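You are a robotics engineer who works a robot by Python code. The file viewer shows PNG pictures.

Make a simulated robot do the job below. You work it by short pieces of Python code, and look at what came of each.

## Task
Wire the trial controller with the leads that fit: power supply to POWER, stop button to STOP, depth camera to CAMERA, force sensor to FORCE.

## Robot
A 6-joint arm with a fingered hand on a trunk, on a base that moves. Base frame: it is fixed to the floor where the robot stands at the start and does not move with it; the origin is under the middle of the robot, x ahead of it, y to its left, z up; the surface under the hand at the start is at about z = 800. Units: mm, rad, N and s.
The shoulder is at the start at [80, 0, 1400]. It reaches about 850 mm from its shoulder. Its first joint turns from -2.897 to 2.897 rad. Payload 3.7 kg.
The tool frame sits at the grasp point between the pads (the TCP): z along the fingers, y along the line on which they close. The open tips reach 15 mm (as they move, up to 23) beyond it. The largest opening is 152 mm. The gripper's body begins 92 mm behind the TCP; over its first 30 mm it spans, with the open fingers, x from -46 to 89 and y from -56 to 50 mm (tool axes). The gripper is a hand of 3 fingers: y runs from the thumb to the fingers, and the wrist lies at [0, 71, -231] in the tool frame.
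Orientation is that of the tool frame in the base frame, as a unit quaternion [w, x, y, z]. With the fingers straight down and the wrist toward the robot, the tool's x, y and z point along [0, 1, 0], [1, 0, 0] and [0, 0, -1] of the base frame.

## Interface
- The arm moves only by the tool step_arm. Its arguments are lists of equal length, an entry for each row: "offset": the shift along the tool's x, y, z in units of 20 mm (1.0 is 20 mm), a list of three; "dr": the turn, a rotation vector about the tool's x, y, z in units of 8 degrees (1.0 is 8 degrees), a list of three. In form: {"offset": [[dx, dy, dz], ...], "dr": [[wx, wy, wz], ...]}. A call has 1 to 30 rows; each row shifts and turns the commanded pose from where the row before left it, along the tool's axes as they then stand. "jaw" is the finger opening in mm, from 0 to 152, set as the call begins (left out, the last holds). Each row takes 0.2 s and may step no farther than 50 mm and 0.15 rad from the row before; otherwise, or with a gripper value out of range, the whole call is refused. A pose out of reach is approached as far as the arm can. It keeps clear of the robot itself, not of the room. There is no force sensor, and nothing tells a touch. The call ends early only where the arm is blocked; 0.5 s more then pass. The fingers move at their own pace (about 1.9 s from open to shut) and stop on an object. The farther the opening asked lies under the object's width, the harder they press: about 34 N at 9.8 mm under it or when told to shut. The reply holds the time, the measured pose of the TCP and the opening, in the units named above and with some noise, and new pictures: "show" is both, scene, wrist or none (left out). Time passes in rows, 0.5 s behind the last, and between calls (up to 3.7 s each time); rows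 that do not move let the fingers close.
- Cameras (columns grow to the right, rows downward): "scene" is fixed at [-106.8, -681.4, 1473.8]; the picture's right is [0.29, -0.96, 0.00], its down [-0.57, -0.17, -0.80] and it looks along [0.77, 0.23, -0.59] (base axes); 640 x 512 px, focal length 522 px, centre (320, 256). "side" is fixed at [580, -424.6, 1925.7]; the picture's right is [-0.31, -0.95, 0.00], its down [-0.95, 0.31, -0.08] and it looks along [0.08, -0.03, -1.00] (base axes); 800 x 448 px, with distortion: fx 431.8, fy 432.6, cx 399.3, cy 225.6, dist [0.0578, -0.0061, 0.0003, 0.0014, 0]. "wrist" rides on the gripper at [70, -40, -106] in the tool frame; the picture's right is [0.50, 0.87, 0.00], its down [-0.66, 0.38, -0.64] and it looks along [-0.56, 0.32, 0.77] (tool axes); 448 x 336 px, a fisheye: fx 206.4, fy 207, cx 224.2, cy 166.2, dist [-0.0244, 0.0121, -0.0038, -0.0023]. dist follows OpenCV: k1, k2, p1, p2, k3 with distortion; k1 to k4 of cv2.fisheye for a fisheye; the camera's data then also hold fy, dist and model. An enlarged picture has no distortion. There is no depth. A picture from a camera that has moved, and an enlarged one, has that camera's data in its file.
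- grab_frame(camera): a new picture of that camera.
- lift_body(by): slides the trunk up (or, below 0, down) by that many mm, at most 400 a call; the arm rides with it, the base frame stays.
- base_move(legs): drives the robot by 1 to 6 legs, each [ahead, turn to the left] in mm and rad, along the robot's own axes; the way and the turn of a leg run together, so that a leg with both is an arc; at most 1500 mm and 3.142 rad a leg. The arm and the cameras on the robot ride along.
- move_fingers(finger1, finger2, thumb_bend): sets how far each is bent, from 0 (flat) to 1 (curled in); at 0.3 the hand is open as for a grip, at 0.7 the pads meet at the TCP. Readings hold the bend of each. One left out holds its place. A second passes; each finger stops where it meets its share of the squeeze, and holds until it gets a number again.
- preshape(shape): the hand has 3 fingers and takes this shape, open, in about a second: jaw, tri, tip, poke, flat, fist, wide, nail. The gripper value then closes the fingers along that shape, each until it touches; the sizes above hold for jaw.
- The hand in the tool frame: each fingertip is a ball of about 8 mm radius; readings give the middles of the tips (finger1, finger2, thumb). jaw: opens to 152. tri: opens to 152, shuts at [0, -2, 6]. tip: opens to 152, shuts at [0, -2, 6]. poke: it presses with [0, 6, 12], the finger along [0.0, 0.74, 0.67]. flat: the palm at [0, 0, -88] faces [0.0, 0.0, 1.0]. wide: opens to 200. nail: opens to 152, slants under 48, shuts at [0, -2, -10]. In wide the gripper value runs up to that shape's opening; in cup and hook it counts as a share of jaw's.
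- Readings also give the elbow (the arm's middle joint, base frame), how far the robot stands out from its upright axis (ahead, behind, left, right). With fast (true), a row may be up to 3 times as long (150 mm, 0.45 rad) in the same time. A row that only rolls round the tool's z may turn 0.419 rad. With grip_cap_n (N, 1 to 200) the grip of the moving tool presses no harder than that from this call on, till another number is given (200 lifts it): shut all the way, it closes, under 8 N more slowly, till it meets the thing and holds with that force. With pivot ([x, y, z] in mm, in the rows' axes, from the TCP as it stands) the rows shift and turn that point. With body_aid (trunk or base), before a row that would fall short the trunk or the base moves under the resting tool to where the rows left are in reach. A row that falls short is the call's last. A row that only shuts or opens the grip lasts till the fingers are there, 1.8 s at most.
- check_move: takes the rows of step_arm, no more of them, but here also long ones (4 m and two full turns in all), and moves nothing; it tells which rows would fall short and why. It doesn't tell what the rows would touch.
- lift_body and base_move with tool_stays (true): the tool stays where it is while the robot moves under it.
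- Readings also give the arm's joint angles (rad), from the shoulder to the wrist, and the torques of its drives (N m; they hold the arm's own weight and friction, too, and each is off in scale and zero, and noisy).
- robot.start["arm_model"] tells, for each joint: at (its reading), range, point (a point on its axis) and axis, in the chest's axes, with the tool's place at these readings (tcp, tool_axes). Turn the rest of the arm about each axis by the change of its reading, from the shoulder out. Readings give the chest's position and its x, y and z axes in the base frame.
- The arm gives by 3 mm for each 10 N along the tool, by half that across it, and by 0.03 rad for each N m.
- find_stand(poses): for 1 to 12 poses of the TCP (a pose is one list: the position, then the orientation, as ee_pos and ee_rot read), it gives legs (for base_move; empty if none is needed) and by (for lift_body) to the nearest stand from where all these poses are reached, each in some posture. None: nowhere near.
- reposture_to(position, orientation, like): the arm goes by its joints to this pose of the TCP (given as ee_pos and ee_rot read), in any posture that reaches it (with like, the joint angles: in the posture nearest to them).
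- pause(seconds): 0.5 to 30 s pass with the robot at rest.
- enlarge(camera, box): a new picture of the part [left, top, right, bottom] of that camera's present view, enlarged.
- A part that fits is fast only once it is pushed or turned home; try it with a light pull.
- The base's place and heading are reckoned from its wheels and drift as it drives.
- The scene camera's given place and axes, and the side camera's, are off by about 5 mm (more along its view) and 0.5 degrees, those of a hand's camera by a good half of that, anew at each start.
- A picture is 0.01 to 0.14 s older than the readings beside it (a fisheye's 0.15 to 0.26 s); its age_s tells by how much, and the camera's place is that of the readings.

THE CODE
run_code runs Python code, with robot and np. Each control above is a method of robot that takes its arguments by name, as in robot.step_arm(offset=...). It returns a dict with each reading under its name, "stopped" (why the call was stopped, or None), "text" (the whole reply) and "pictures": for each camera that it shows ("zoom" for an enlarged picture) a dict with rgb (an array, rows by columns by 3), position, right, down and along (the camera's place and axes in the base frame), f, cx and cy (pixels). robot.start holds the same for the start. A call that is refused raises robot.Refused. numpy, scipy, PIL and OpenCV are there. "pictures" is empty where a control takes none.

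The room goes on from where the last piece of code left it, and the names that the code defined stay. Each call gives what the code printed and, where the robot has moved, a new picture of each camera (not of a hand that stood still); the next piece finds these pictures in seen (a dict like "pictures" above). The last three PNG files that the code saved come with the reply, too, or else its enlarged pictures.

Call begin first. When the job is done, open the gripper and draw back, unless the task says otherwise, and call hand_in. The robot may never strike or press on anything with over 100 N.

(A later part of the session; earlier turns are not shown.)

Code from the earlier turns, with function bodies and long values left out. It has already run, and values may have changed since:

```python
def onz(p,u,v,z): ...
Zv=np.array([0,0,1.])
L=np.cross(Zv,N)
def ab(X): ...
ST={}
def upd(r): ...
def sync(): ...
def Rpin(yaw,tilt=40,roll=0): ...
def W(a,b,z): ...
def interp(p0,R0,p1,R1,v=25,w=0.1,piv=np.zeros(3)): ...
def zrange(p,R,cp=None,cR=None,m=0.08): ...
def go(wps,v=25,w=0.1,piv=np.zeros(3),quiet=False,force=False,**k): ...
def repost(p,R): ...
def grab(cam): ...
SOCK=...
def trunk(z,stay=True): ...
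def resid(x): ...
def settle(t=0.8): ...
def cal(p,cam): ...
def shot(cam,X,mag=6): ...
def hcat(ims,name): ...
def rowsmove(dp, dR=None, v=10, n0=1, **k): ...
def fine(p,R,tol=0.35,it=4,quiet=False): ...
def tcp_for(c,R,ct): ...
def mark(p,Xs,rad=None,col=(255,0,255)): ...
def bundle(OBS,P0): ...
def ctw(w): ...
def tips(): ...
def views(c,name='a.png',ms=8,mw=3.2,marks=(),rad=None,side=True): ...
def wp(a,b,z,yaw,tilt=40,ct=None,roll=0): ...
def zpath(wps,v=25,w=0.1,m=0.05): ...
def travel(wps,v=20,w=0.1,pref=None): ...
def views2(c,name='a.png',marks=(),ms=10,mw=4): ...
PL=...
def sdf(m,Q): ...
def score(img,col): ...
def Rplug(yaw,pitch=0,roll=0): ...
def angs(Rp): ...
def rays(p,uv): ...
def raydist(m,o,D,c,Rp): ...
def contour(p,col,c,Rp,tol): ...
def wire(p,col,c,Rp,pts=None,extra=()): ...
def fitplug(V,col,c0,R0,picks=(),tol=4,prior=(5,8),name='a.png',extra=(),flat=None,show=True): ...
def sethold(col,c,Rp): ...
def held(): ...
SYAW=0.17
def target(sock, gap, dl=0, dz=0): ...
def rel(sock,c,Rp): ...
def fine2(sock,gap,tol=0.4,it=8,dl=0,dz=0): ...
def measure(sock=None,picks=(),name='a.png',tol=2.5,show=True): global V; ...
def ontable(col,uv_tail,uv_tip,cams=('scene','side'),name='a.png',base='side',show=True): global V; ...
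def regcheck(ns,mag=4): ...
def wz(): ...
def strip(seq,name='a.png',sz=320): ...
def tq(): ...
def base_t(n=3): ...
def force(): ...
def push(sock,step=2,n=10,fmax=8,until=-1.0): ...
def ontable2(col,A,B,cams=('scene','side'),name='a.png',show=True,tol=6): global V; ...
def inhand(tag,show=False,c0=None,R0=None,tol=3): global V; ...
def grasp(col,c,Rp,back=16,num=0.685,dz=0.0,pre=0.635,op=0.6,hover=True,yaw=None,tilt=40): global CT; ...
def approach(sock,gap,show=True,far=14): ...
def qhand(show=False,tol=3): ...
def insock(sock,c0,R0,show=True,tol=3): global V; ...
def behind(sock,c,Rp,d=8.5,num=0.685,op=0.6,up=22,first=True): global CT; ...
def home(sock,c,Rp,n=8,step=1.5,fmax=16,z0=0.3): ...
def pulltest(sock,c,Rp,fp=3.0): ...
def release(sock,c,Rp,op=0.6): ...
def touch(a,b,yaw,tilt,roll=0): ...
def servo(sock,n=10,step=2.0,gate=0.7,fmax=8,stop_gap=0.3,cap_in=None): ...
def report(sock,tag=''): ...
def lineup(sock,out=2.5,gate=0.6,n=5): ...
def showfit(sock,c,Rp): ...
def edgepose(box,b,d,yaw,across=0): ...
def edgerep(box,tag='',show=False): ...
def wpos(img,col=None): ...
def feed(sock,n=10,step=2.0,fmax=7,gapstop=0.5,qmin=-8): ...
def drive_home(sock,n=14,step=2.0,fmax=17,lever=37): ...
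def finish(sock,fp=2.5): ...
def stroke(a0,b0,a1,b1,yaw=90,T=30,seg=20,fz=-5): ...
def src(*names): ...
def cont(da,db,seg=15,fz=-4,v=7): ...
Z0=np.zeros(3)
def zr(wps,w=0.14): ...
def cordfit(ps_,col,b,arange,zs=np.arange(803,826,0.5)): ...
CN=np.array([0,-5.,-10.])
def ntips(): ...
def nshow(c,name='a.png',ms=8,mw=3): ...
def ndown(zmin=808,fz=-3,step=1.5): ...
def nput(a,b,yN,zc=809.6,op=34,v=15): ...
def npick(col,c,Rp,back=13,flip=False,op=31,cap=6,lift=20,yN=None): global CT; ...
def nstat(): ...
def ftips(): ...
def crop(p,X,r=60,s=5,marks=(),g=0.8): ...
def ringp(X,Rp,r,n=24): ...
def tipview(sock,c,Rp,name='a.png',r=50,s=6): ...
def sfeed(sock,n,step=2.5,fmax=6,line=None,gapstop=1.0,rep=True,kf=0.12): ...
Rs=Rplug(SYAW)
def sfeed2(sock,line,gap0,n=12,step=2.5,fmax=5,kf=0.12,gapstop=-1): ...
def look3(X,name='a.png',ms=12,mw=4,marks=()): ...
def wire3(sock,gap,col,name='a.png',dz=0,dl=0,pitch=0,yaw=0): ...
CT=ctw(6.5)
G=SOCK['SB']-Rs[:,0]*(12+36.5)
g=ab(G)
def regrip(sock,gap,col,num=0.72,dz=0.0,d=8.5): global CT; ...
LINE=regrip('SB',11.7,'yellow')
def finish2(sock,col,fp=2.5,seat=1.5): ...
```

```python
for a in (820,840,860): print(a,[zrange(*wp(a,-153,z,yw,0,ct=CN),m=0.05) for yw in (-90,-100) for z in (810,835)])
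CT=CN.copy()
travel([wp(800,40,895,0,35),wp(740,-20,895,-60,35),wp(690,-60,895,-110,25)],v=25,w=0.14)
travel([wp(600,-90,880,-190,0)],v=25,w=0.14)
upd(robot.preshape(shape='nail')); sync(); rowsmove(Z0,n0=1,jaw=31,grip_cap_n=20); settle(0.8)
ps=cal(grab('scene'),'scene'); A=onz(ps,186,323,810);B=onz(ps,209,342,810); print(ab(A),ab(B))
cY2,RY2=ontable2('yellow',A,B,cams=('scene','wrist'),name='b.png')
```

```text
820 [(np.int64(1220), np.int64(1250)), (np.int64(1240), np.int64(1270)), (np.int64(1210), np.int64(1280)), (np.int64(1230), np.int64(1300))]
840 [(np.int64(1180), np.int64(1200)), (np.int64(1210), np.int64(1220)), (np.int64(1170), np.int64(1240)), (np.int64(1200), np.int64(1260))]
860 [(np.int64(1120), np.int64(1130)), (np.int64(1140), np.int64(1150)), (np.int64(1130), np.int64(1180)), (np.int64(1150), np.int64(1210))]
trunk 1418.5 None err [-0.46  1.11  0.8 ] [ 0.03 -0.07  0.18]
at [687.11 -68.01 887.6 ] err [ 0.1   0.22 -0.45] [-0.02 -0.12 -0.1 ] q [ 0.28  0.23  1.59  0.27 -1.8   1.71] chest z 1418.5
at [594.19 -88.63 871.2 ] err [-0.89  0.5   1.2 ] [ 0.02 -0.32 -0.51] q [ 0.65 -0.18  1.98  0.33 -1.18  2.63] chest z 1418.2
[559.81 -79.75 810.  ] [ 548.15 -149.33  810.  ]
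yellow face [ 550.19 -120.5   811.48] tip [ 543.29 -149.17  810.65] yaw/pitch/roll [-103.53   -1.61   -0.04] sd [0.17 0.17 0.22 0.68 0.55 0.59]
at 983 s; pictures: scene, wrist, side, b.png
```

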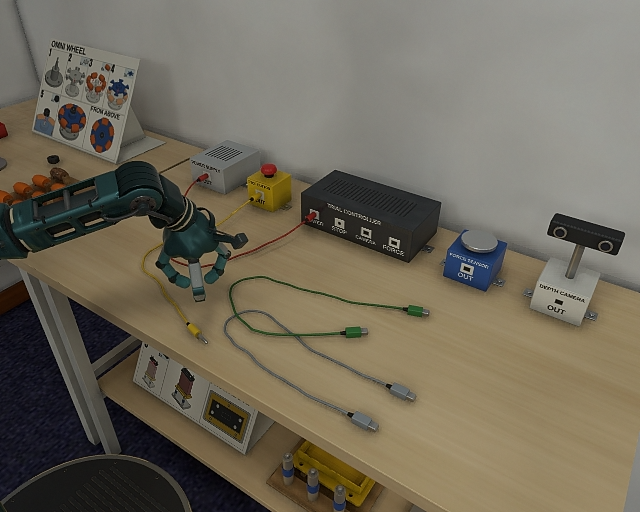

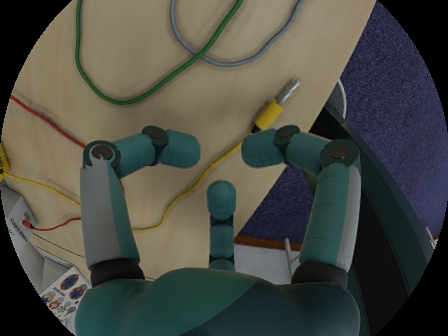

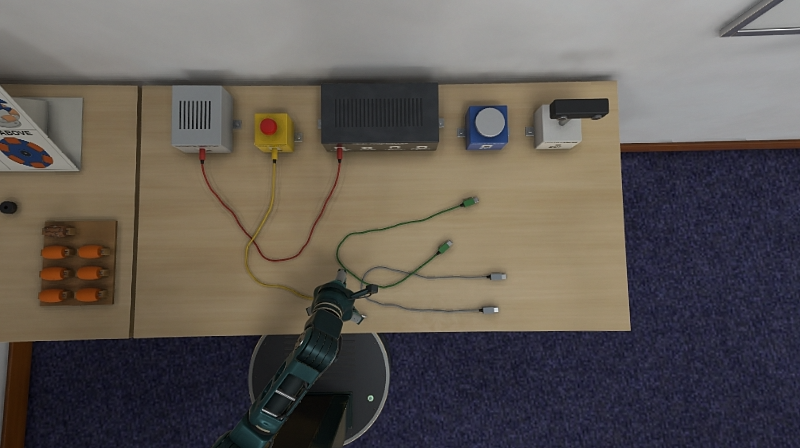

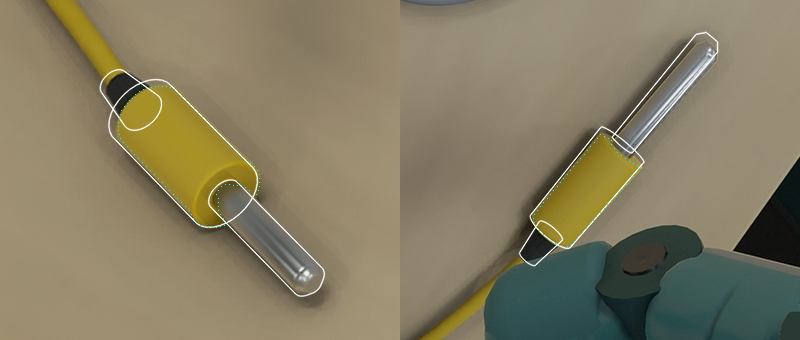

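```python
c,Rp=npick('yellow',cY2,RY2,back=15.5,lift=22)
if 12<ST['r']['finger_gap']<24:
    travel([wp(600,-110,838,-175,0),wp(690,-130,838,-135,0)],v=15); nstat()
    travel([wp(760,-145,836,-110,0)],v=15,pref=1320); nstat()
    travel([wp(800,-151,834,-100,0)],v=15,pref=1270); nstat()
    travel([wp(835,-153,830,-92,0)],v=15,pref=1230); nstat(); settle(0.5)
    c,Rp=inhand('before STOP',show=True,tol=4)
```

```text
at [ 547.77 -103.7   826.9 ] err [-1.19  0.57  0.9 ] [0.31 0.34 0.15] q [ 0.83 -0.25  1.87  0.43 -1.07  2.44] chest z 1418.4
down 808.0 [-1.1  0.6  4. ]
off [-0.8  1.  -3.9]
[[13.9, 8.1, -11.1], [-11.7, 7.0, -10.6], [0.5, -17.7, -10.8]] 18.4
hold [ 16.24  -5.87 -13.6 ] [ 32.44  30.22 -85.36]
yellow face [ 548.67 -118.01  834.15] tip [ 539.65 -146.09  834.24] yaw/pitch/roll [-107.8     0.17   -0.1 ] sd [0.23 0.2  0.4  1.13 0.81 0.63]
  > lifted t 997.4 tips in plug frame [-12.83 -10.69  -0.19] sep 25.6 tipz [-11.1 -10.6]
at [ 686.85 -136.19  825.9 ] err [ 0.39 -2.65 -2.1 ] [ 0.14  0.08 -0.04] q [ 0.7   0.3   1.24  0.7  -1.49  1.61] chest z 1416.7
grip 17.5 [[13.7, 8.0, -9.8], [-11.7, 7.0, -10.6], [0.5, -17.7, -10.8]]
trunk 1327.5 None err [-0.26 -0.5  -0.1 ] [ 0.2  -0.17 -0.16]
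at [ 759.79 -146.79  826.4 ] err [1.5  2.91 0.4 ] [-0.22  0.35  0.19] q [ 0.61  0.61  1.06  0.69 -1.82  1.43] chest z 1327.5
grip 18.1 [[13.7, 8.0, -9.8], [-11.7, 6.6, -11.7], [0.5, -17.7, -10.8]]
trunk 1296.5 None err [-0.66  0.42  0.5 ] [-0.12 -0.23 -0.11]
at [ 799.32 -158.25  822.6 ] err [ 0.19 -2.32 -1.4 ] [0.1  0.24 0.23] q [ 0.58  0.84  0.7   0.65 -1.81  1.23] chest z 1296.5
grip 18.1 [[13.7, 8.0, -9.8], [-11.7, 6.6, -11.7], [-0.4, -17.8, -10.3]]
Traceback (most recent call last):
  File "code129", line 6, in <module>
    travel([wp(835,-153,830,-92,0)],v=15,pref=1230); nstat(); settle(0.5)
    ~~~~~~^^^^^^^^^^^^^^^^^^^^^^^^^^^^^^^^^^^^^^^^^
  File "code32", line 16, in travel
    if not ok: raise RuntimeError('no trunk height')
               ^^^^^^^^^^^^^^^^^^^^^^^^^^^^^^^^^^^^^
RuntimeError: no trunk height
at 1006 s; pictures: scene, wrist, side, a.png
```

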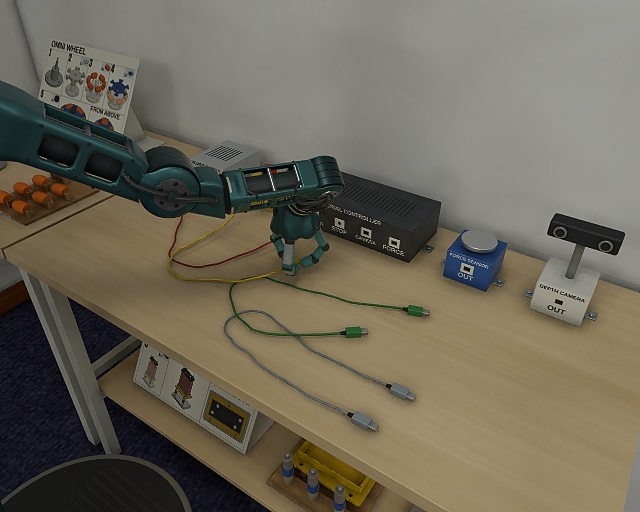

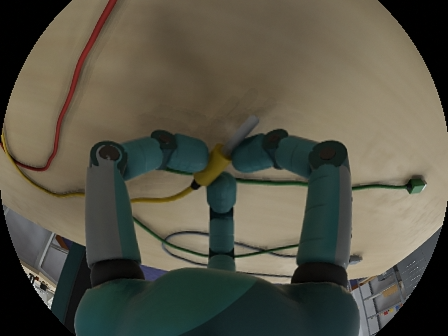

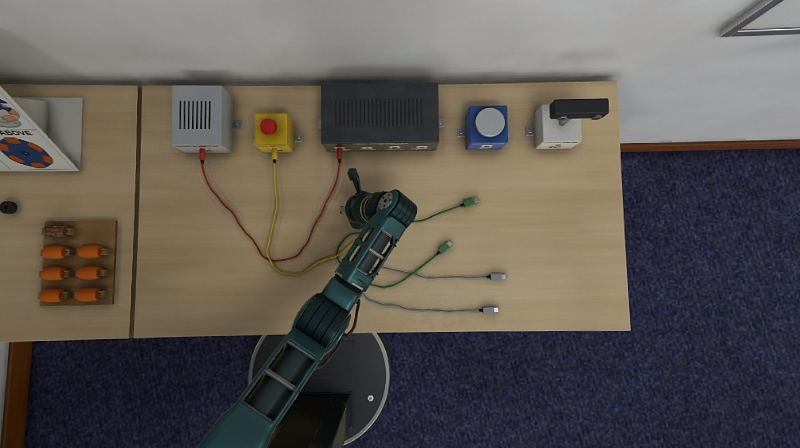

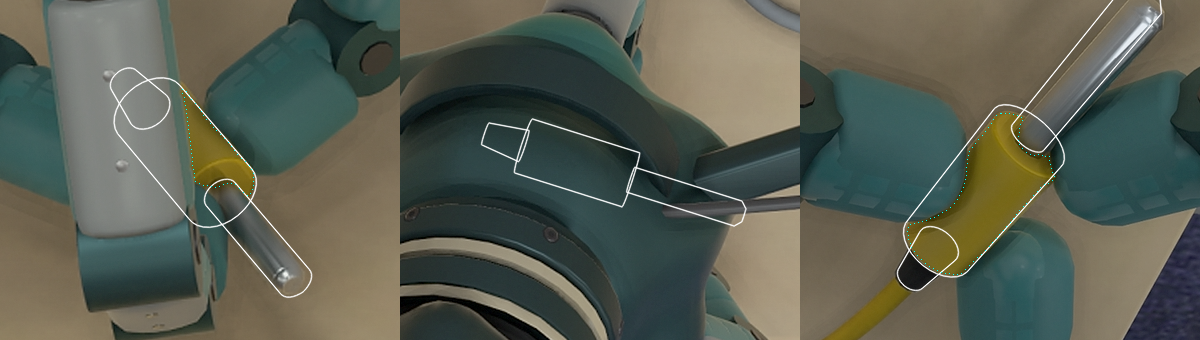

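```python
def creep(wpt,v=15,w=0.1,depth=0):
    # go to one pose; split the way where no single trunk height serves
    sync(); p1,R1=wpt
    if zpath([wpt],v,w): 
        zr_=zrange(p1,R1,m=0.05); return travel([wpt],v,w,pref=None if zr_ is None else float(np.clip(ST['cp'][2],zr_[0]+15,max(zr_[0]+15,zr_[1]-15))))
    if depth>3: raise RuntimeError('creep failed')
    pts=interp(ST['pc'],ST['Rc'],p1,R1,2,0.01,CT); creep(pts[len(pts)//2],v,w,depth+1); return creep(wpt,v,w,depth+1)
creep(wp(830,-153,822,-95,0)); nstat()
creep(wp(832,-153,815,-95,0),v=5); ndown(zmin=809.6,fz=-2.5)
rowsmove(Z0,n0=2,jaw=31); settle(0.5); rowsmove(W(0,0,24),v=8,n0=0)
creep(wp(780,-140,870,-90,15))
upd(robot.preshape(shape='jaw')); upd(robot.move_fingers(finger1=0.6,finger2=0.6,thumb_bend=1.0)); settle(0.5)
CT=ctw(13.8)
creep(wp(800,-150,875,-45,32),v=20); creep(wp(805,-153,865,0,32),v=20)
cY2,RY2=ontable2('yellow',W(806,-151,810),W(874,-156,810),cams=('scene','side','wrist'),name='b.png')
```

```text
trunk 1271.8 None err [-0.37  0.51 -0.6 ] [-0.21 -0.24 -0.14]
at [ 815.96 -158.41  817.1 ] err [-0.38 -0.31  0.46] [-0.06  0.12 -0.23] q [ 0.56  0.95  0.56  0.64 -1.8   1.19] chest z 1271.8
trunk 1235.2 None err [0.7  0.43 0.5 ] [ 0.01 -0.11  0.14]
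at [ 829.7  -156.77  811.8 ] err [ 0.14  1.21 -0.2 ] [-0.03  0.23 -0.32] q [ 0.55  1.01  0.54  0.64 -1.84  1.2 ] chest z 1235.1
grip 18.1 [[13.9, 7.5, -11.3], [-11.7, 6.6, -11.7], [-0.4, -17.8, -10.3]]
trunk 1217.9 None err [-0.32  0.    0.5 ] [ 0.03 -0.23  0.58]
at [ 831.31 -159.83  805.  ] err [-0.26 -1.85  0.  ] [-0.01  0.11 -0.32] q [ 0.55  1.02  0.56  0.65 -1.87  1.22] chest z 1217.9
down 808.9 [-0.3  0.2 -0.8]
trunk 1245.3 None err [ 0.06 -0.19  0.2 ] [ 0.13 -0.1  -0.  ]
at [ 823.53 -157.48  828.6 ] err [ 0.47 -1.49  0.55] [-0.03 -0.1   0.12] q [ 0.53  0.93  0.74  0.63 -1.93  1.26] chest z 1245.1
trunk 1269.4 None err [ 0.32 -0.   -0.3 ] [ 0.13 -0.1   0.  ]
at [ 816.34 -153.36  833.9 ] err [-0.56  1.42  1.08] [-0.08 -0.04 -0.29] q [ 0.52  0.88  0.78  0.59 -1.91  1.25] chest z 1269.3
trunk 1305.0 None err [-0.19  0.26 -0.5 ] [0.1  0.13 0.11]
at [ 804.24 -152.59  844.  ] err [-0.34 -0.23  1.61] [-0.05  0.02  0.13] q [ 0.51  0.8   0.87  0.53 -1.89  1.21] chest z 1304.9
trunk 1349.1 None err [ 0.78 -0.49 -1.3 ] [0. 0. 0.]
at [ 780.66 -147.39  861.6 ] err [ 0.66  0.03 -0.03] [-0.11 -0.15 -0.11] q [ 0.47  0.64  1.09  0.41 -1.9   1.2 ] chest z 1349.0
trunk 1388.4 None err [-0.01 -0.95 -0.2 ] [-0.02  0.11 -0.01]
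at [ 790.46 -138.29  872.2 ] err [-0.18  2.35 -0.19] [-0.3  -0.02  0.39] q [ 0.38  0.43  1.31  0.05 -1.87  0.41] chest z 1388.5
at [ 791.96 -155.87  863.4 ] err [ 0.19 -2.87  1.01] [ 0.16 -0.07 -0.6 ] q [ 0.52  0.47  1.21 -0.07 -1.8  -0.52] chest z 1388.5
yellow face [ 843.88 -157.2   810.13] tip [ 870.94 -168.95  810.28] yaw/pitch/roll [-23.48   0.29   0.04] sd [0.12 0.1  0.15 0.48 0.56 0.4 ]
at 1037 s; pictures: scene, wrist, side, b.png
```

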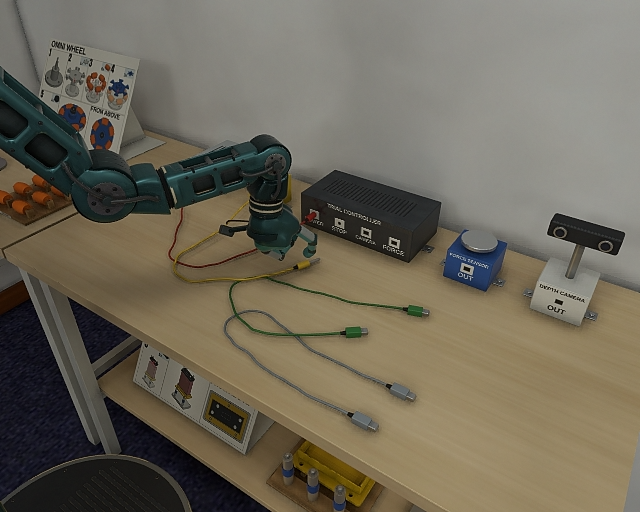

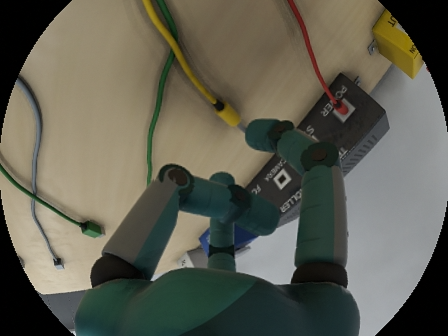

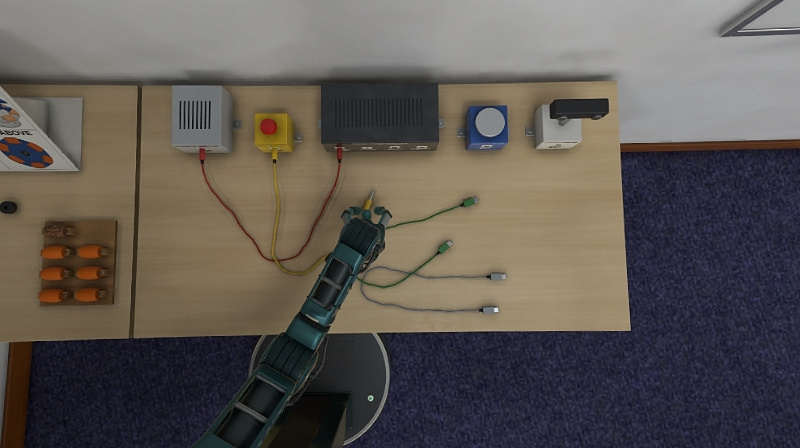

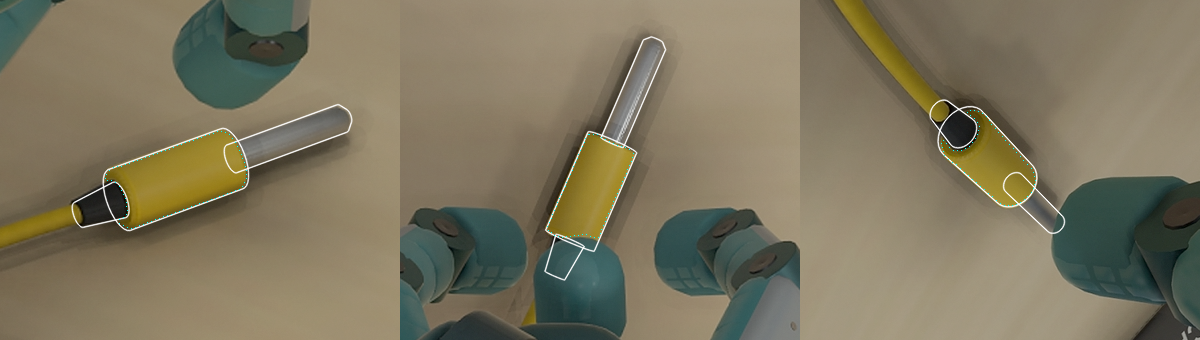

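```python
sync(); rowsmove(Z0,n0=0,grip_cap_n=200)
g=ab(cY2-RY2[:,0]*15); creep(wp(g[0],g[1],845,-23.5,29))
c,Rp=grasp('yellow',cY2,RY2,back=15,num=0.685,dz=-2.0,tilt=29,hover=False)
print([ab(t).round(1) for t in ntips()[:2]])
rowsmove(W(0,0,12),v=3,n0=2); c,Rp=inhand('lift'); settle(1.0); c,Rp=inhand('lift',show=True)
```

```text
at [ 816.65 -145.08  842.3 ] err [-1.24  0.82 -0.79] [-0.16  0.15  0.14] q [ 0.41  0.57  0.96 -0.01 -1.73 -0.01] chest z 1388.5
at [ 820.13 -145.13  815.  ] err [ 2.24  0.78 -0.89] [-0.    0.14  0.16] q [ 0.41  0.62  0.79 -0.   -1.59 -0.01] chest z 1388.5
fine 2 [-1.13  1.17  1.01] [-0.    0.14  0.16] q [ 0.41  0.61  0.8  -0.   -1.59 -0.01]
before pinch [-0.56  0.12  0.18] [-0.34 -0.    0.15] [[19.1, 10.6, 5.5], [-19.6, 10.5, 6.3]]
pinched [-0.76 -1.52 -5.11] [[12.0, 7.3, 7.0], [-10.2, 7.4, 5.8]] [0.67, 0.68, 1.0]
yellow face [ 842.49 -156.5   809.41] tip [ 868.84 -169.78  809.52] yaw/pitch/roll [-26.75   0.21   0.05] sd [0.18 0.17 0.27 0.65 0.68 0.58]
  > on table t 1049.2 tips in plug frame [-16.07  -0.4    1.15] sep 22.2 tipz [7.  5.8]
[array([ 832.6, -139.5,  810. ]), array([ 823.3, -159.7,  811. ])]
yellow face [ 839.89 -155.19  819.59] tip [ 866.78 -167.28  818.5 ] yaw/pitch/roll [-24.21  -2.1   -0.02] sd [0.16 0.16 0.21 0.6  0.59 0.59]
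  > lift t 1050.4 tips in plug frame [-15.9    0.17   0.67] sep 22.2 tipz [7.  5.8]
yellow face [ 840.09 -155.31  819.55] tip [ 866.98 -167.38  818.36] yaw/pitch/roll [-24.18  -2.33  -0.01] sd [0.16 0.16 0.21 0.59 0.6  0.57]
  > lift t 1051.4 tips in plug frame [-15.85   0.19   0.65] sep 22.2 tipz [7.  5.8]
at 1051 s; pictures: scene, wrist, side, a.png
```

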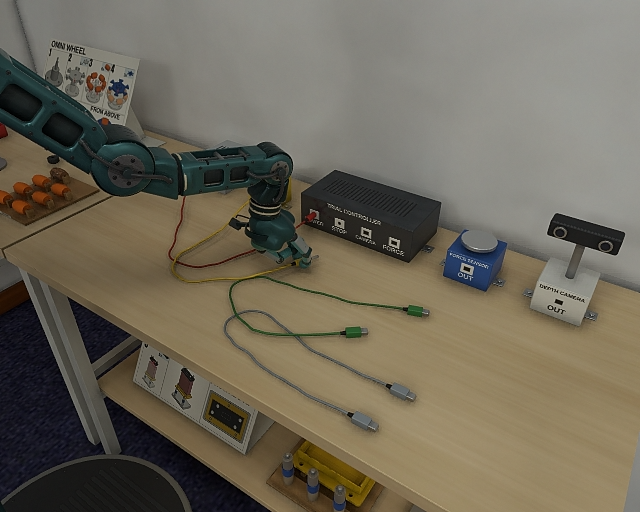

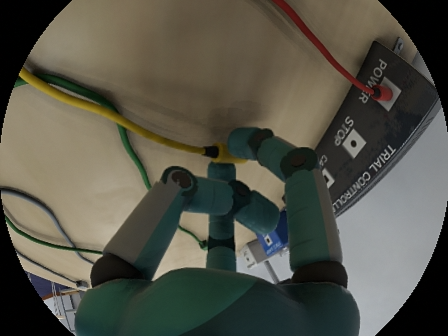

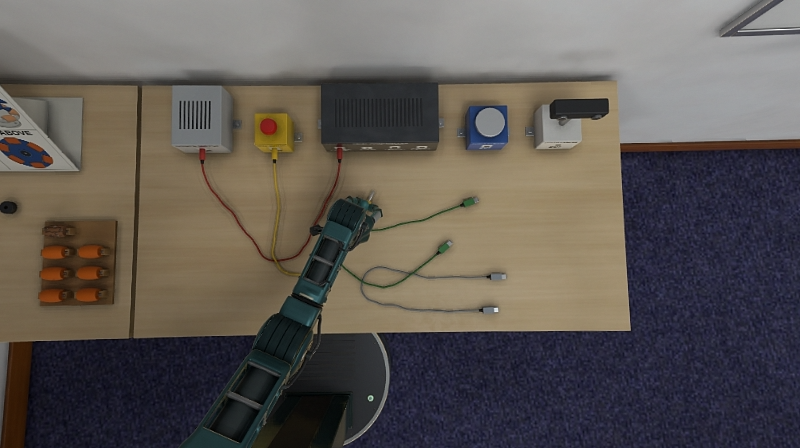

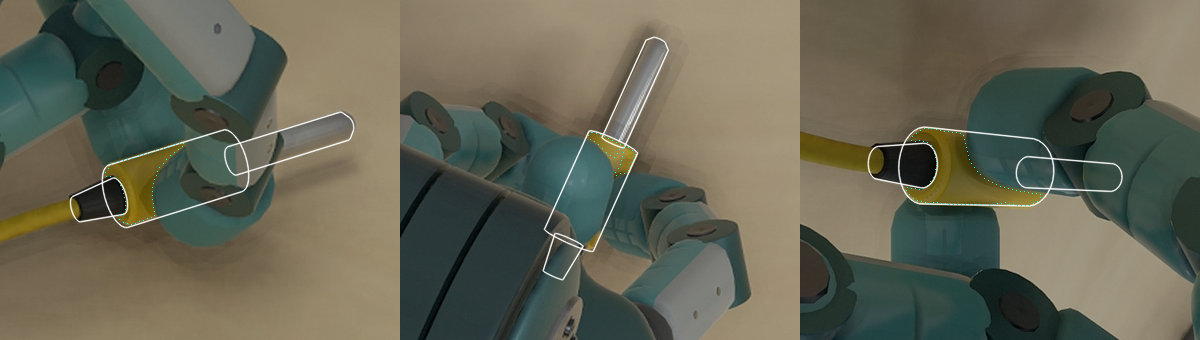

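```python
creep(target('STOP',100,dz=-24),v=6); ftips()
creep(target('STOP',70,dz=-24),v=6); ftips(); settle(0.5); c,Rp=inhand('mid')
creep(target('STOP',46,dz=-15),v=6); ftips()
p1,R1=target('STOP',39); creep((p1,R1),v=5); ftips(); print(zrange(*target('STOP',10),m=0.05),ST['cp'][2])
settle(0.5); fine(p1,R1,tol=0.6)
c,Rp,k,f,t,an,q,F=report('STOP'); showfit('STOP',c,Rp); tipview('STOP',c,Rp,'b.png')
```

```text
trunk 1363.3 None err [1.01 0.11 0.2 ] [0. 0. 0.]
at [ 845.59 -153.92  822.6 ] err [-1.57  0.17  0.96] [-0.09 -0.08  0.02] q [ 0.46  0.7   0.74 -0.07 -1.58 -0.47] chest z 1363.3
sep 22.3 [6.5 5.8]
trunk 1320.3 None err [0.  0.  0.4] [ 0.09  0.07 -0.07]
at [ 877.38 -153.58  823.1 ] err [0.22 0.43 1.46] [-0.09 -0.08  0.02] q [ 0.43  0.81  0.7  -0.07 -1.65 -0.45] chest z 1317.2
sep 22.3 [6.5 5.8]
yellow face [ 904.04 -154.08  819.29] tip [ 933.54 -154.48  819.59] yaw/pitch/roll [-0.78  0.58 -0.06] sd [0.24 0.22 0.19 0.57 0.58 0.6 ]
  > mid t 1057.4 tips in plug frame [-17.41   1.39   2.26] sep 22.3 tipz [6.5 5.8]
trunk 1293.7 None err [ 0.06 -0.19  0.2 ] [0. 0. 0.]
at [ 898.98 -153.21  832.  ] err [-1.08 -0.3  -0.29] [-0.41 -0.07  0.  ] q [ 0.41  0.91  0.62 -0.08 -1.68 -0.45] chest z 1293.7
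sep 22.3 [6.5 5.8]
at [ 906.89 -153.01  847.8 ] err [-0.17 -0.11  0.51] [ 0.26 -0.14  0.09] q [ 0.41  0.96  0.58 -0.07 -1.68 -0.45] chest z 1293.7
sep 22.3 [6.5 5.8]
(np.int64(1180), np.int64(1240)) 1293.7
fine 1 [-0.17 -0.11  0.41] [0.04 0.19 0.06] q [ 0.41  0.97  0.56 -0.07 -1.68 -0.45]
 face [-38.1   0.9   1.3] tip [-8.6  0.6  1.5] ang [-0.6  0.3  0. ] F [-1.5 -0.2  4.5] grip [-18.5   0.2   1.5] sep 22.3 n 344
scene (280, 199, 6) px/mm 31.326063596877262
side (343, 161, 6) px/mm 27.625236495724103
at 1062 s; pictures: scene, wrist, side, a.png, b.png
```

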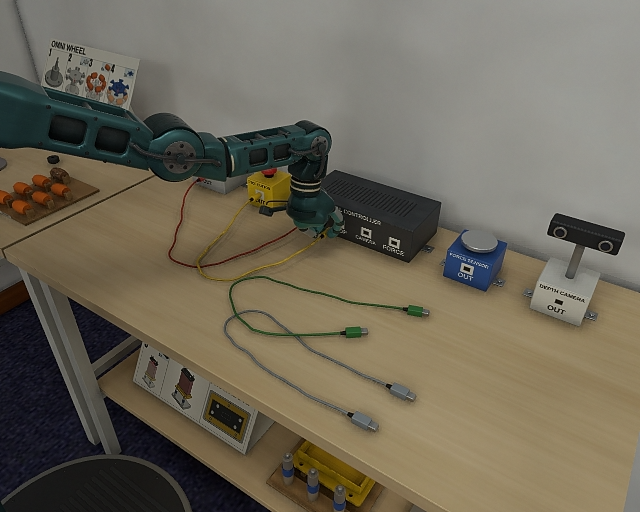

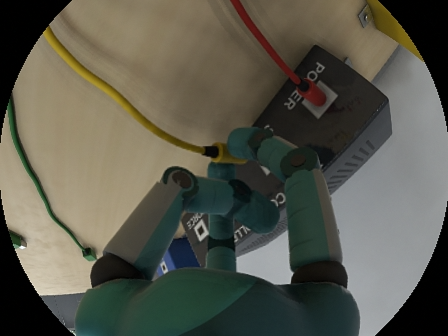

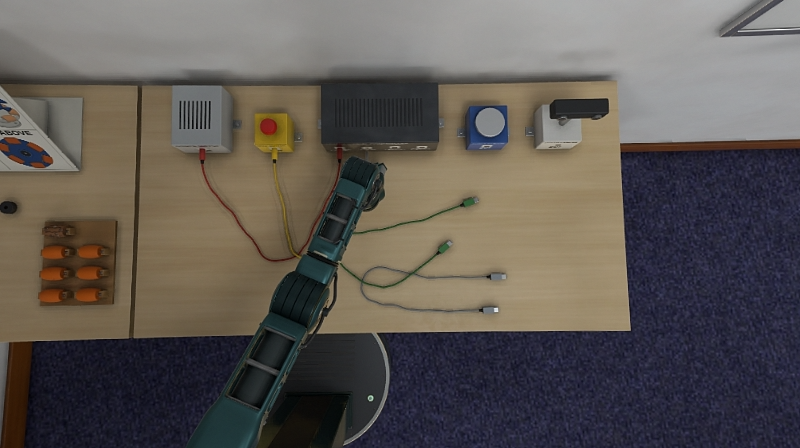

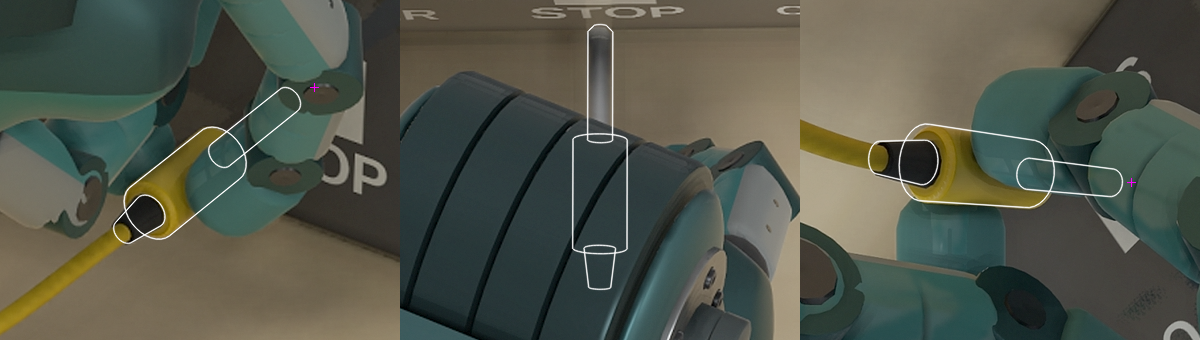

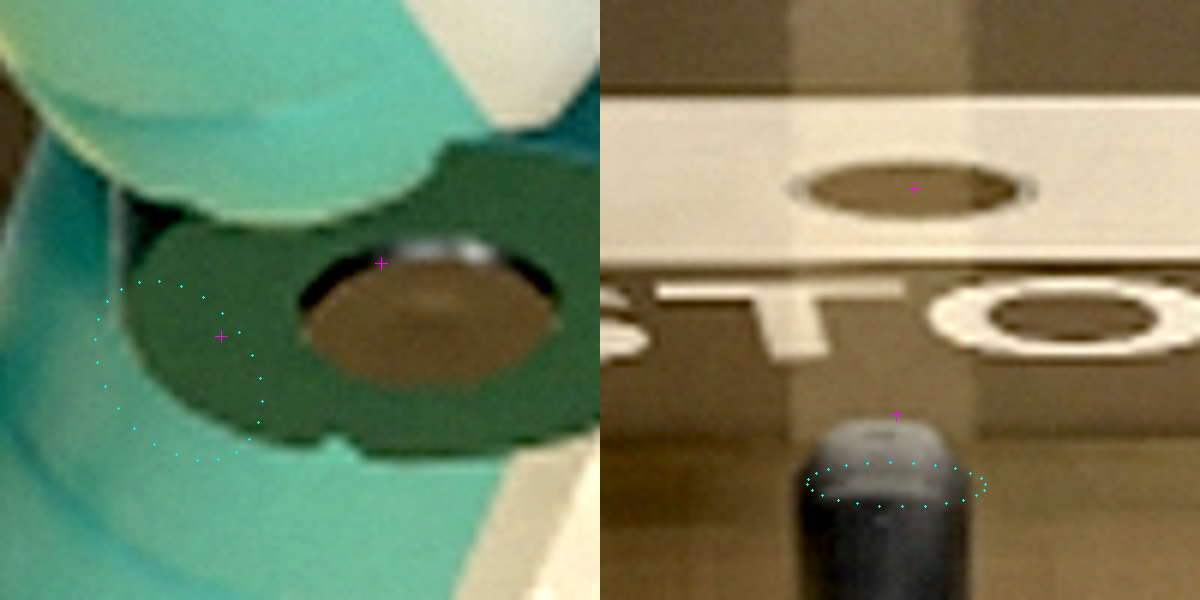

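```python
p0,R0=ST['p'].copy(),ST['R'].copy()
trunk(1240); sync(); settle(0.5); fine(p0+W(3,-1.0,-1.1),R0,tol=0.5); ftips(); base_t(2)
c,Rp,k,f,t,an,q,F=report('STOP'); showfit('STOP',c,Rp); tipview('STOP',c,Rp,'b.png')
```

```text
trunk 1239.5 None err [-0.82 -0.37  1.31] [ 0.34  0.06 -0.01]
fine 3 [-1.53 -0.   -0.7 ] [ 0.11  0.1  -0.14] q [ 0.41  0.95  0.8  -0.07 -1.9  -0.46]
sep 22.3 [6.5 5.8]
 face [-37.4  -0.6   0.1] tip [-7.9 -0.8  0.4] ang [-0.4  0.4  0.2] F [ 0.1 -0.1 -0.4] grip [-17.6   0.9   0.9] sep 22.3 n 340
scene (284, 189, 6) px/mm 31.31286004283016
side (347, 160, 6) px/mm 27.596571454766295
at 1068 s; pictures: scene, wrist, side, a.png, b.png
```

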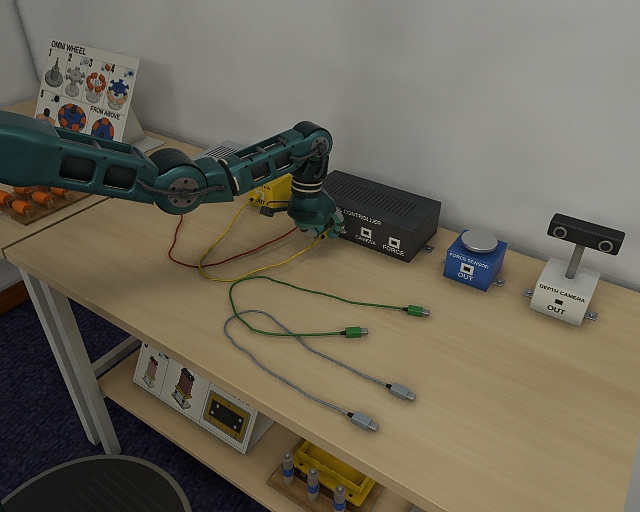

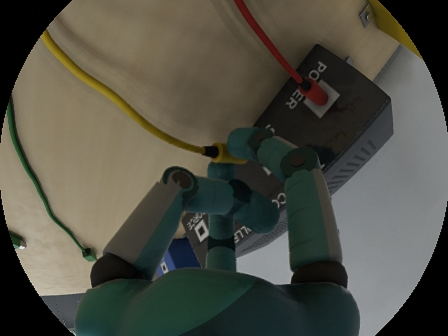

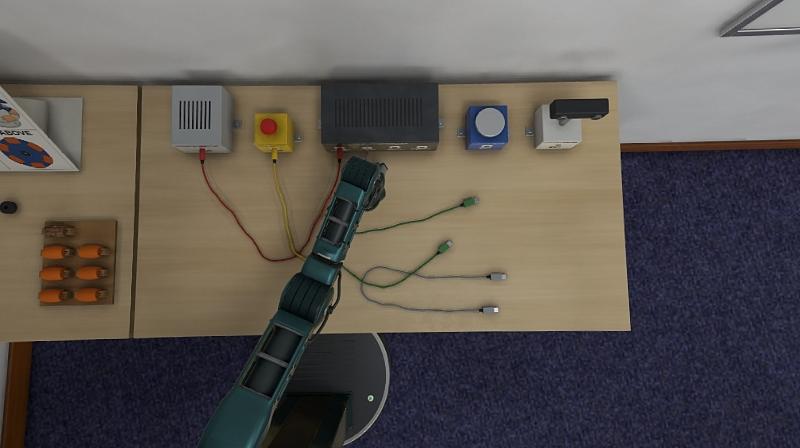

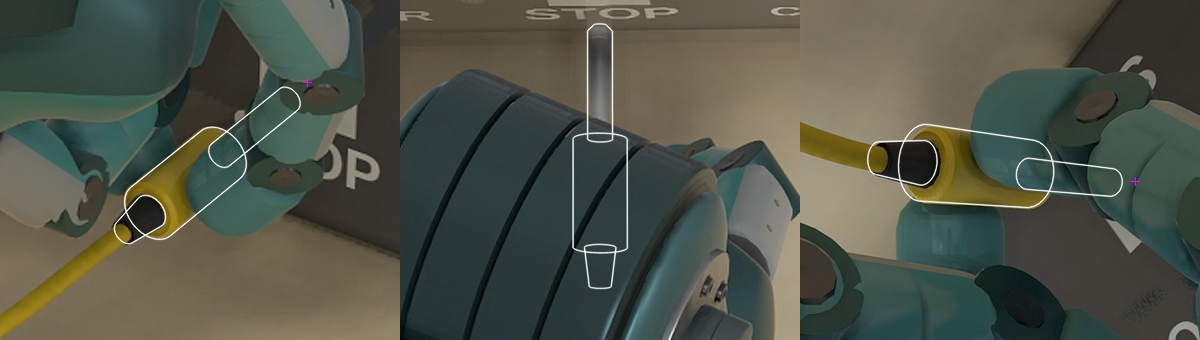

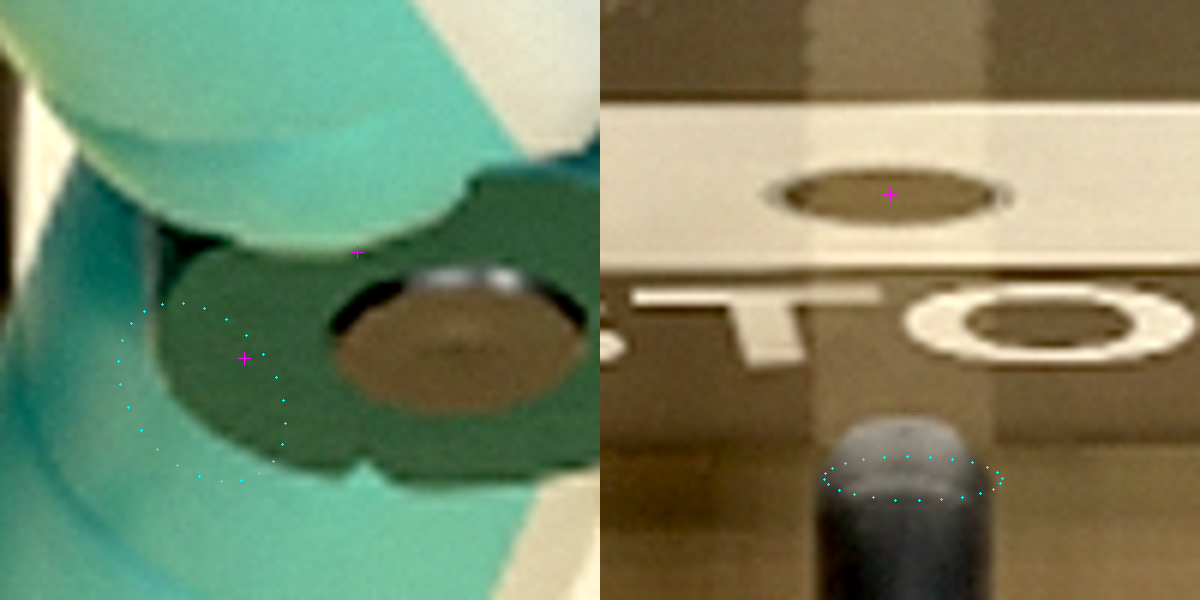

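```python
LINE=ST['p']+W(0,0.4,-0.2)
sfeed2('STOP',LINE,37.6,n=6,step=2.5,fmax=2.5)
c,Rp,k,f,t,an,q,F=report('STOP')
if F[0]<2.5:
    sfeed2('STOP',LINE,37.6,n=6,step=2.5,fmax=4.5,gapstop=11)
    c,Rp,k,f,t,an,q,F=report('STOP')
showfit('STOP',c,Rp)
```

```text
0 gap 34.7 lat [0.3 1. ] F [-0.2  0.4  0.1] sep 22.3 [6.5 5.8]
1 gap 31.8 lat [-1.7  0.3] F [-0.3  0.4  0.9] sep 22.3 [6.5 5.8]
2 gap 28.7 lat [ 0.7 -0.4] F [0.2 0.4 0.9] sep 22.3 [6.5 5.8]
3 gap 27.4 lat [-0.1 -1. ] F [-0.6  0.9  1.4] sep 22.3 [6.5 5.8]
4 gap 25.1 lat [ 1.1 -0.1] F [-0.4  0.3  0.9] sep 22.3 [6.5 5.8]
5 gap 21.5 lat [-0.7 -1.6] F [-1.   0.3  2.2] sep 22.3 [6.5 5.8]
 face [-20.7   0.8  -1.6] tip [ 8.8  0.7 -0.9] ang [-0.1  1.3  0.2] F [-1.   0.3  2.2] grip [-18.2  -0.6   1.1] sep 22.3 n 344
0 gap 19.2 lat [ 0.5 -0.1] F [ 0.1 -0.1  2.9] sep 22.3 [6.5 5.8]
1 gap 17.2 lat [-0.8  0.3] F [1.9 0.2 1.8] sep 22.3 [6.5 5.8]
2 gap 17.6 lat [-0.8 -1.1] F [3.2 0.2 2.5] sep 22.3 [6.5 5.8]
3 gap 12.8 lat [-1.1 -0.7] F [2.9 0.6 1.3] sep 22.3 [6.5 5.8]
4 gap 10.4 lat [-1.3  0.7] F [1.7 0.9 2.9] sep 22.3 [6.5 5.8]
 face [-11.6  -0.   -0.5] tip [17.9  0.1 -0.4] ang [0.2 0.  0.2] F [1.7 0.9 2.9] grip [-16.1  -0.3   1.9] sep 22.3 n 350
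at 1076 s; pictures: scene, wrist, side, a.png
```

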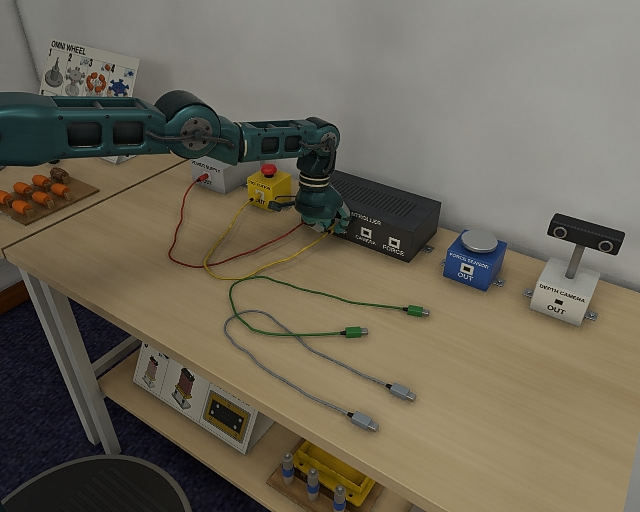

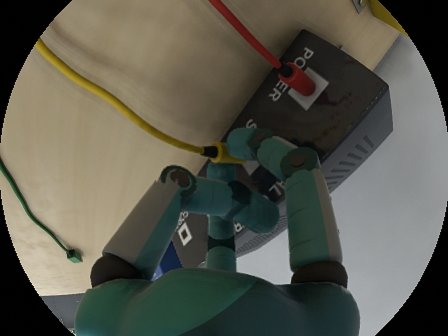

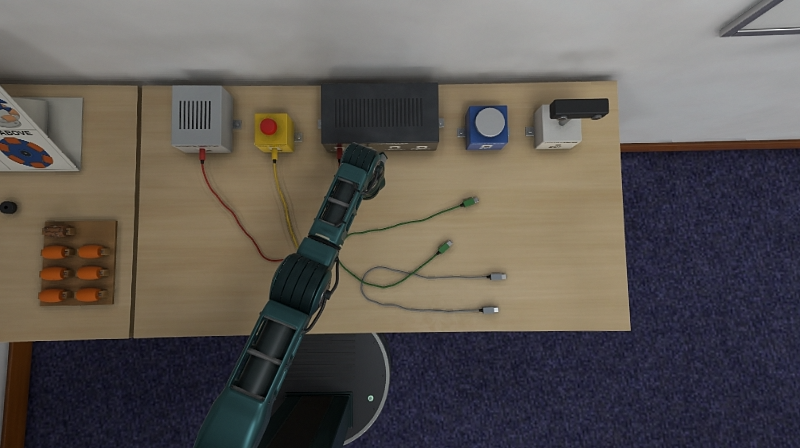

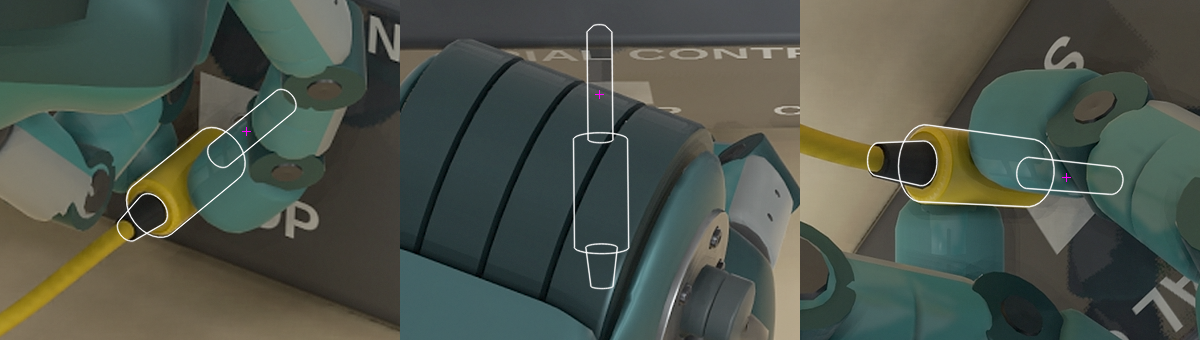

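```python
rowsmove(-Rs[:,0]*1.5,n0=1)
upd(robot.move_fingers(finger1=0.6,finger2=0.6)); sync()
CT=ctw(6.5); G=SOCK['STOP']-Rs[:,0]*(11.6+36.5); g=ab(G)
go([wp(g[0]-2,g[1],g[2]+1,SYAW,39)],v=6,piv=CT); settle(0.5)
c,Rp=insock('STOP',SOCK['STOP']-Rs[:,0]*11.6,Rs,show=False); gap=-rel('STOP',c,Rp)[0][0]
LINE=regrip('STOP',gap,'yellow',dz=1.0)
c,Rp=insock('STOP',c,Rp,show=False); sethold('yellow',c,Rp)
c,Rp=drive_home('STOP',n=14,step=2.0,fmax=15)
```

```text
Traceback (most recent call last):
  File "code135", line 4, in <module>
    go([wp(g[0]-2,g[1],g[2]+1,SYAW,39)],v=6,piv=CT); settle(0.5)
    ~~^^^^^^^^^^^^^^^^^^^^^^^^^^^^^^^^^^^^^^^^^^^^^
  File "code14", line 25, in go
    if (worst>1.5 or ez<900 or mm<0.0) and not force: raise RuntimeError(f'path bad worst {worst:.1f} margin {mm:.2f} elbow {ez:.0f} q {q}')
                                                      ^^^^^^^^^^^^^^^^^^^^^^^^^^^^^^^^^^^^^^^^^^^^^^^^^^^^^^^^^^^^^^^^^^^^^^^^^^^^^^^^^^^^^^
RuntimeError: path bad worst 1447.9 margin -5.20 elbow 1024 q [ 0.43  7.09  1.05 -0.01  4.41 -0.44]
at 1078 s; pictures: scene, wrist, side
```

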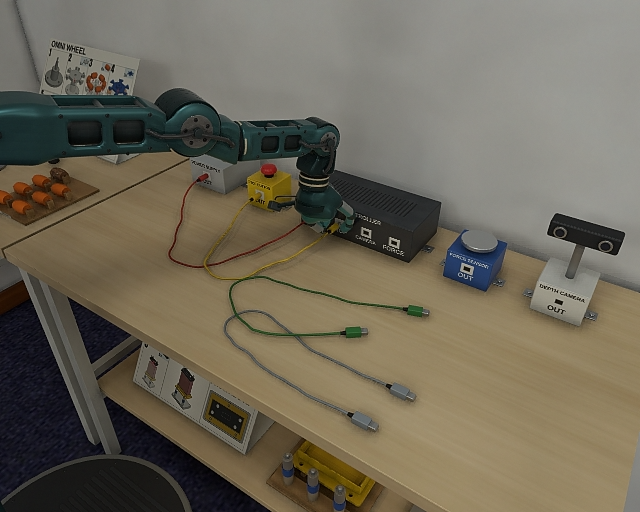

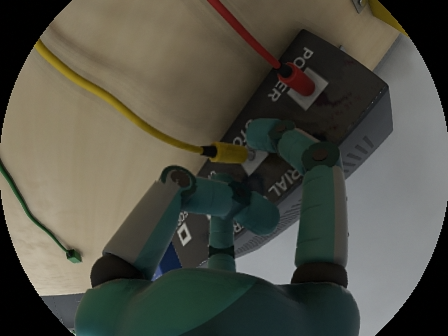

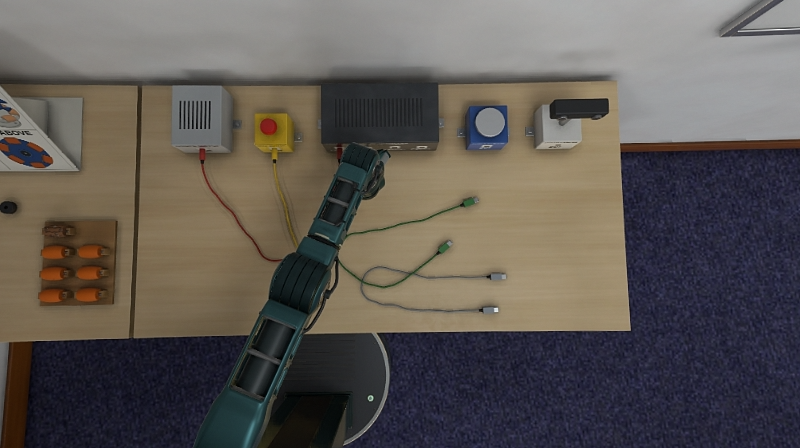

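```python
print(ST['q'],ab(ST['p']),ab(ST['pc']),g)
rowsmove(W(-12,0,0),v=6,n0=1); print(ST['q'])
go([wp(g[0]-2,g[1],g[2]+1,SYAW,39)],v=6,piv=CT); settle(0.5)
c,Rp=insock('STOP',SOCK['STOP']-Rs[:,0]*11.6,Rs,show=False); gap=-rel('STOP',c,Rp)[0][0]
LINE=regrip('STOP',gap,'yellow',dz=1.0)
c,Rp=insock('STOP',c,Rp,show=False); sethold('yellow',c,Rp)
c,Rp=drive_home('STOP',n=14,step=2.0,fmax=15)
```

```text
[ 0.39  1.25  0.14 -0.07 -1.55 -0.42] [ 935.42 -152.96  847.  ] [ 935.42 -152.96  847.  ] [ 924.5  -153.01  843.32]
[ 0.39  1.3   0.02 -0.07 -1.47 -0.42]
Traceback (most recent call last):
  File "code136", line 3, in <module>
    go([wp(g[0]-2,g[1],g[2]+1,SYAW,39)],v=6,piv=CT); settle(0.5)
    ~~^^^^^^^^^^^^^^^^^^^^^^^^^^^^^^^^^^^^^^^^^^^^^
  File "code14", line 25, in go
    if (worst>1.5 or ez<900 or mm<0.0) and not force: raise RuntimeError(f'path bad worst {worst:.1f} margin {mm:.2f} elbow {ez:.0f} q {q}')
                                                      ^^^^^^^^^^^^^^^^^^^^^^^^^^^^^^^^^^^^^^^^^^^^^^^^^^^^^^^^^^^^^^^^^^^^^^^^^^^^^^^^^^^^^^
RuntimeError: path bad worst 1333.1 margin -9.20 elbow 899 q [ 0.42 11.36 -0.05 -0.    9.95 -0.43]
at 1078 s; pictures: scene, wrist, side
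```

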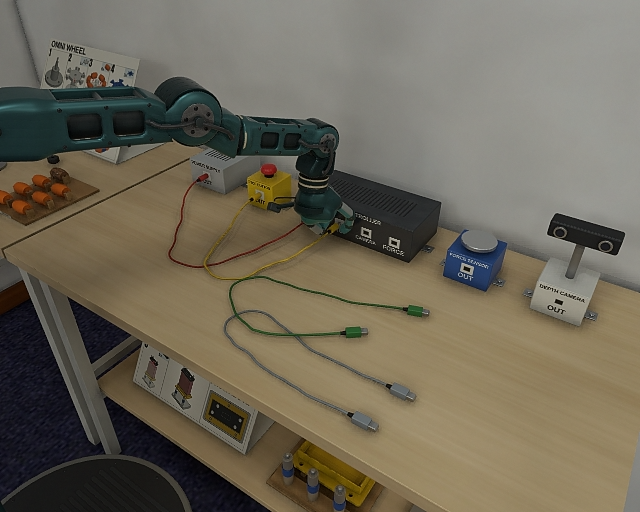

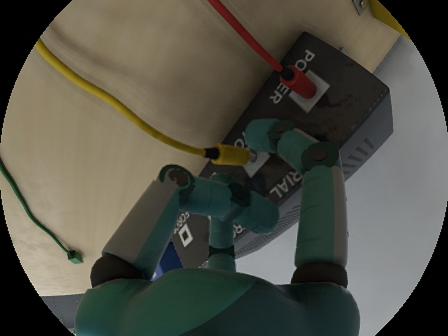

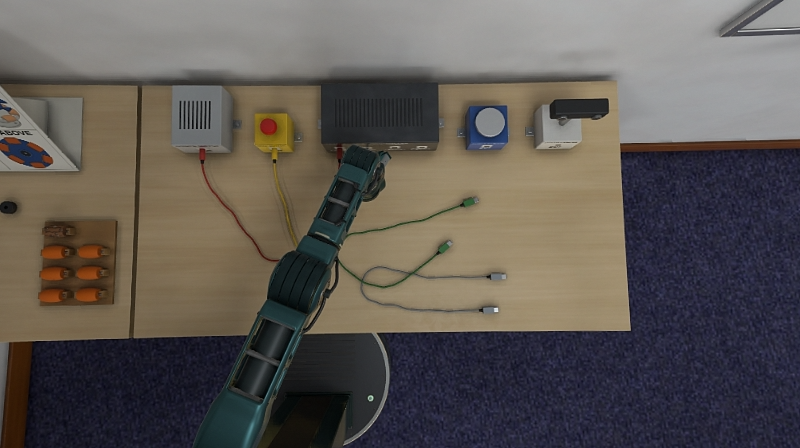

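```python
print(ST['r']['stopped'],ab(ST['p']),ab(ST['pc']))
trunk(ST['cp'][2]+170,stay=False); print(ab(ST['p']),ST['q'])
p1,R1=wp(895,-153,1010,0,38); print(zrange(p1,R1),ST['cp'][2])
repost(p1,R1)
```

```text
None [ 932.14 -154.53  844.4 ] [ 923.42 -152.96  847.  ]
trunk 1409.8 None err [0. 0. 0.] [0. 0. 0.]
[ 930.75 -154.76 1015.4 ] [ 0.39  1.29  0.03 -0.07 -1.48 -0.42]
(np.int64(1420), np.int64(1470)) 1409.8
like [ 0.44  0.72  1.19 -0.02 -1.95 -0.45] 0.00013527175781609488 0.06021946497088382
at [ 883.77 -153.54 1007.  ] err [-0.01 -0.54 -0.32] [0.   0.09 0.09] q [ 0.45  0.73  1.19 -0.02 -1.96 -0.46] None [ 266.2  -10.7 1406.4]
at 1083 s; pictures: scene, wrist, side
```

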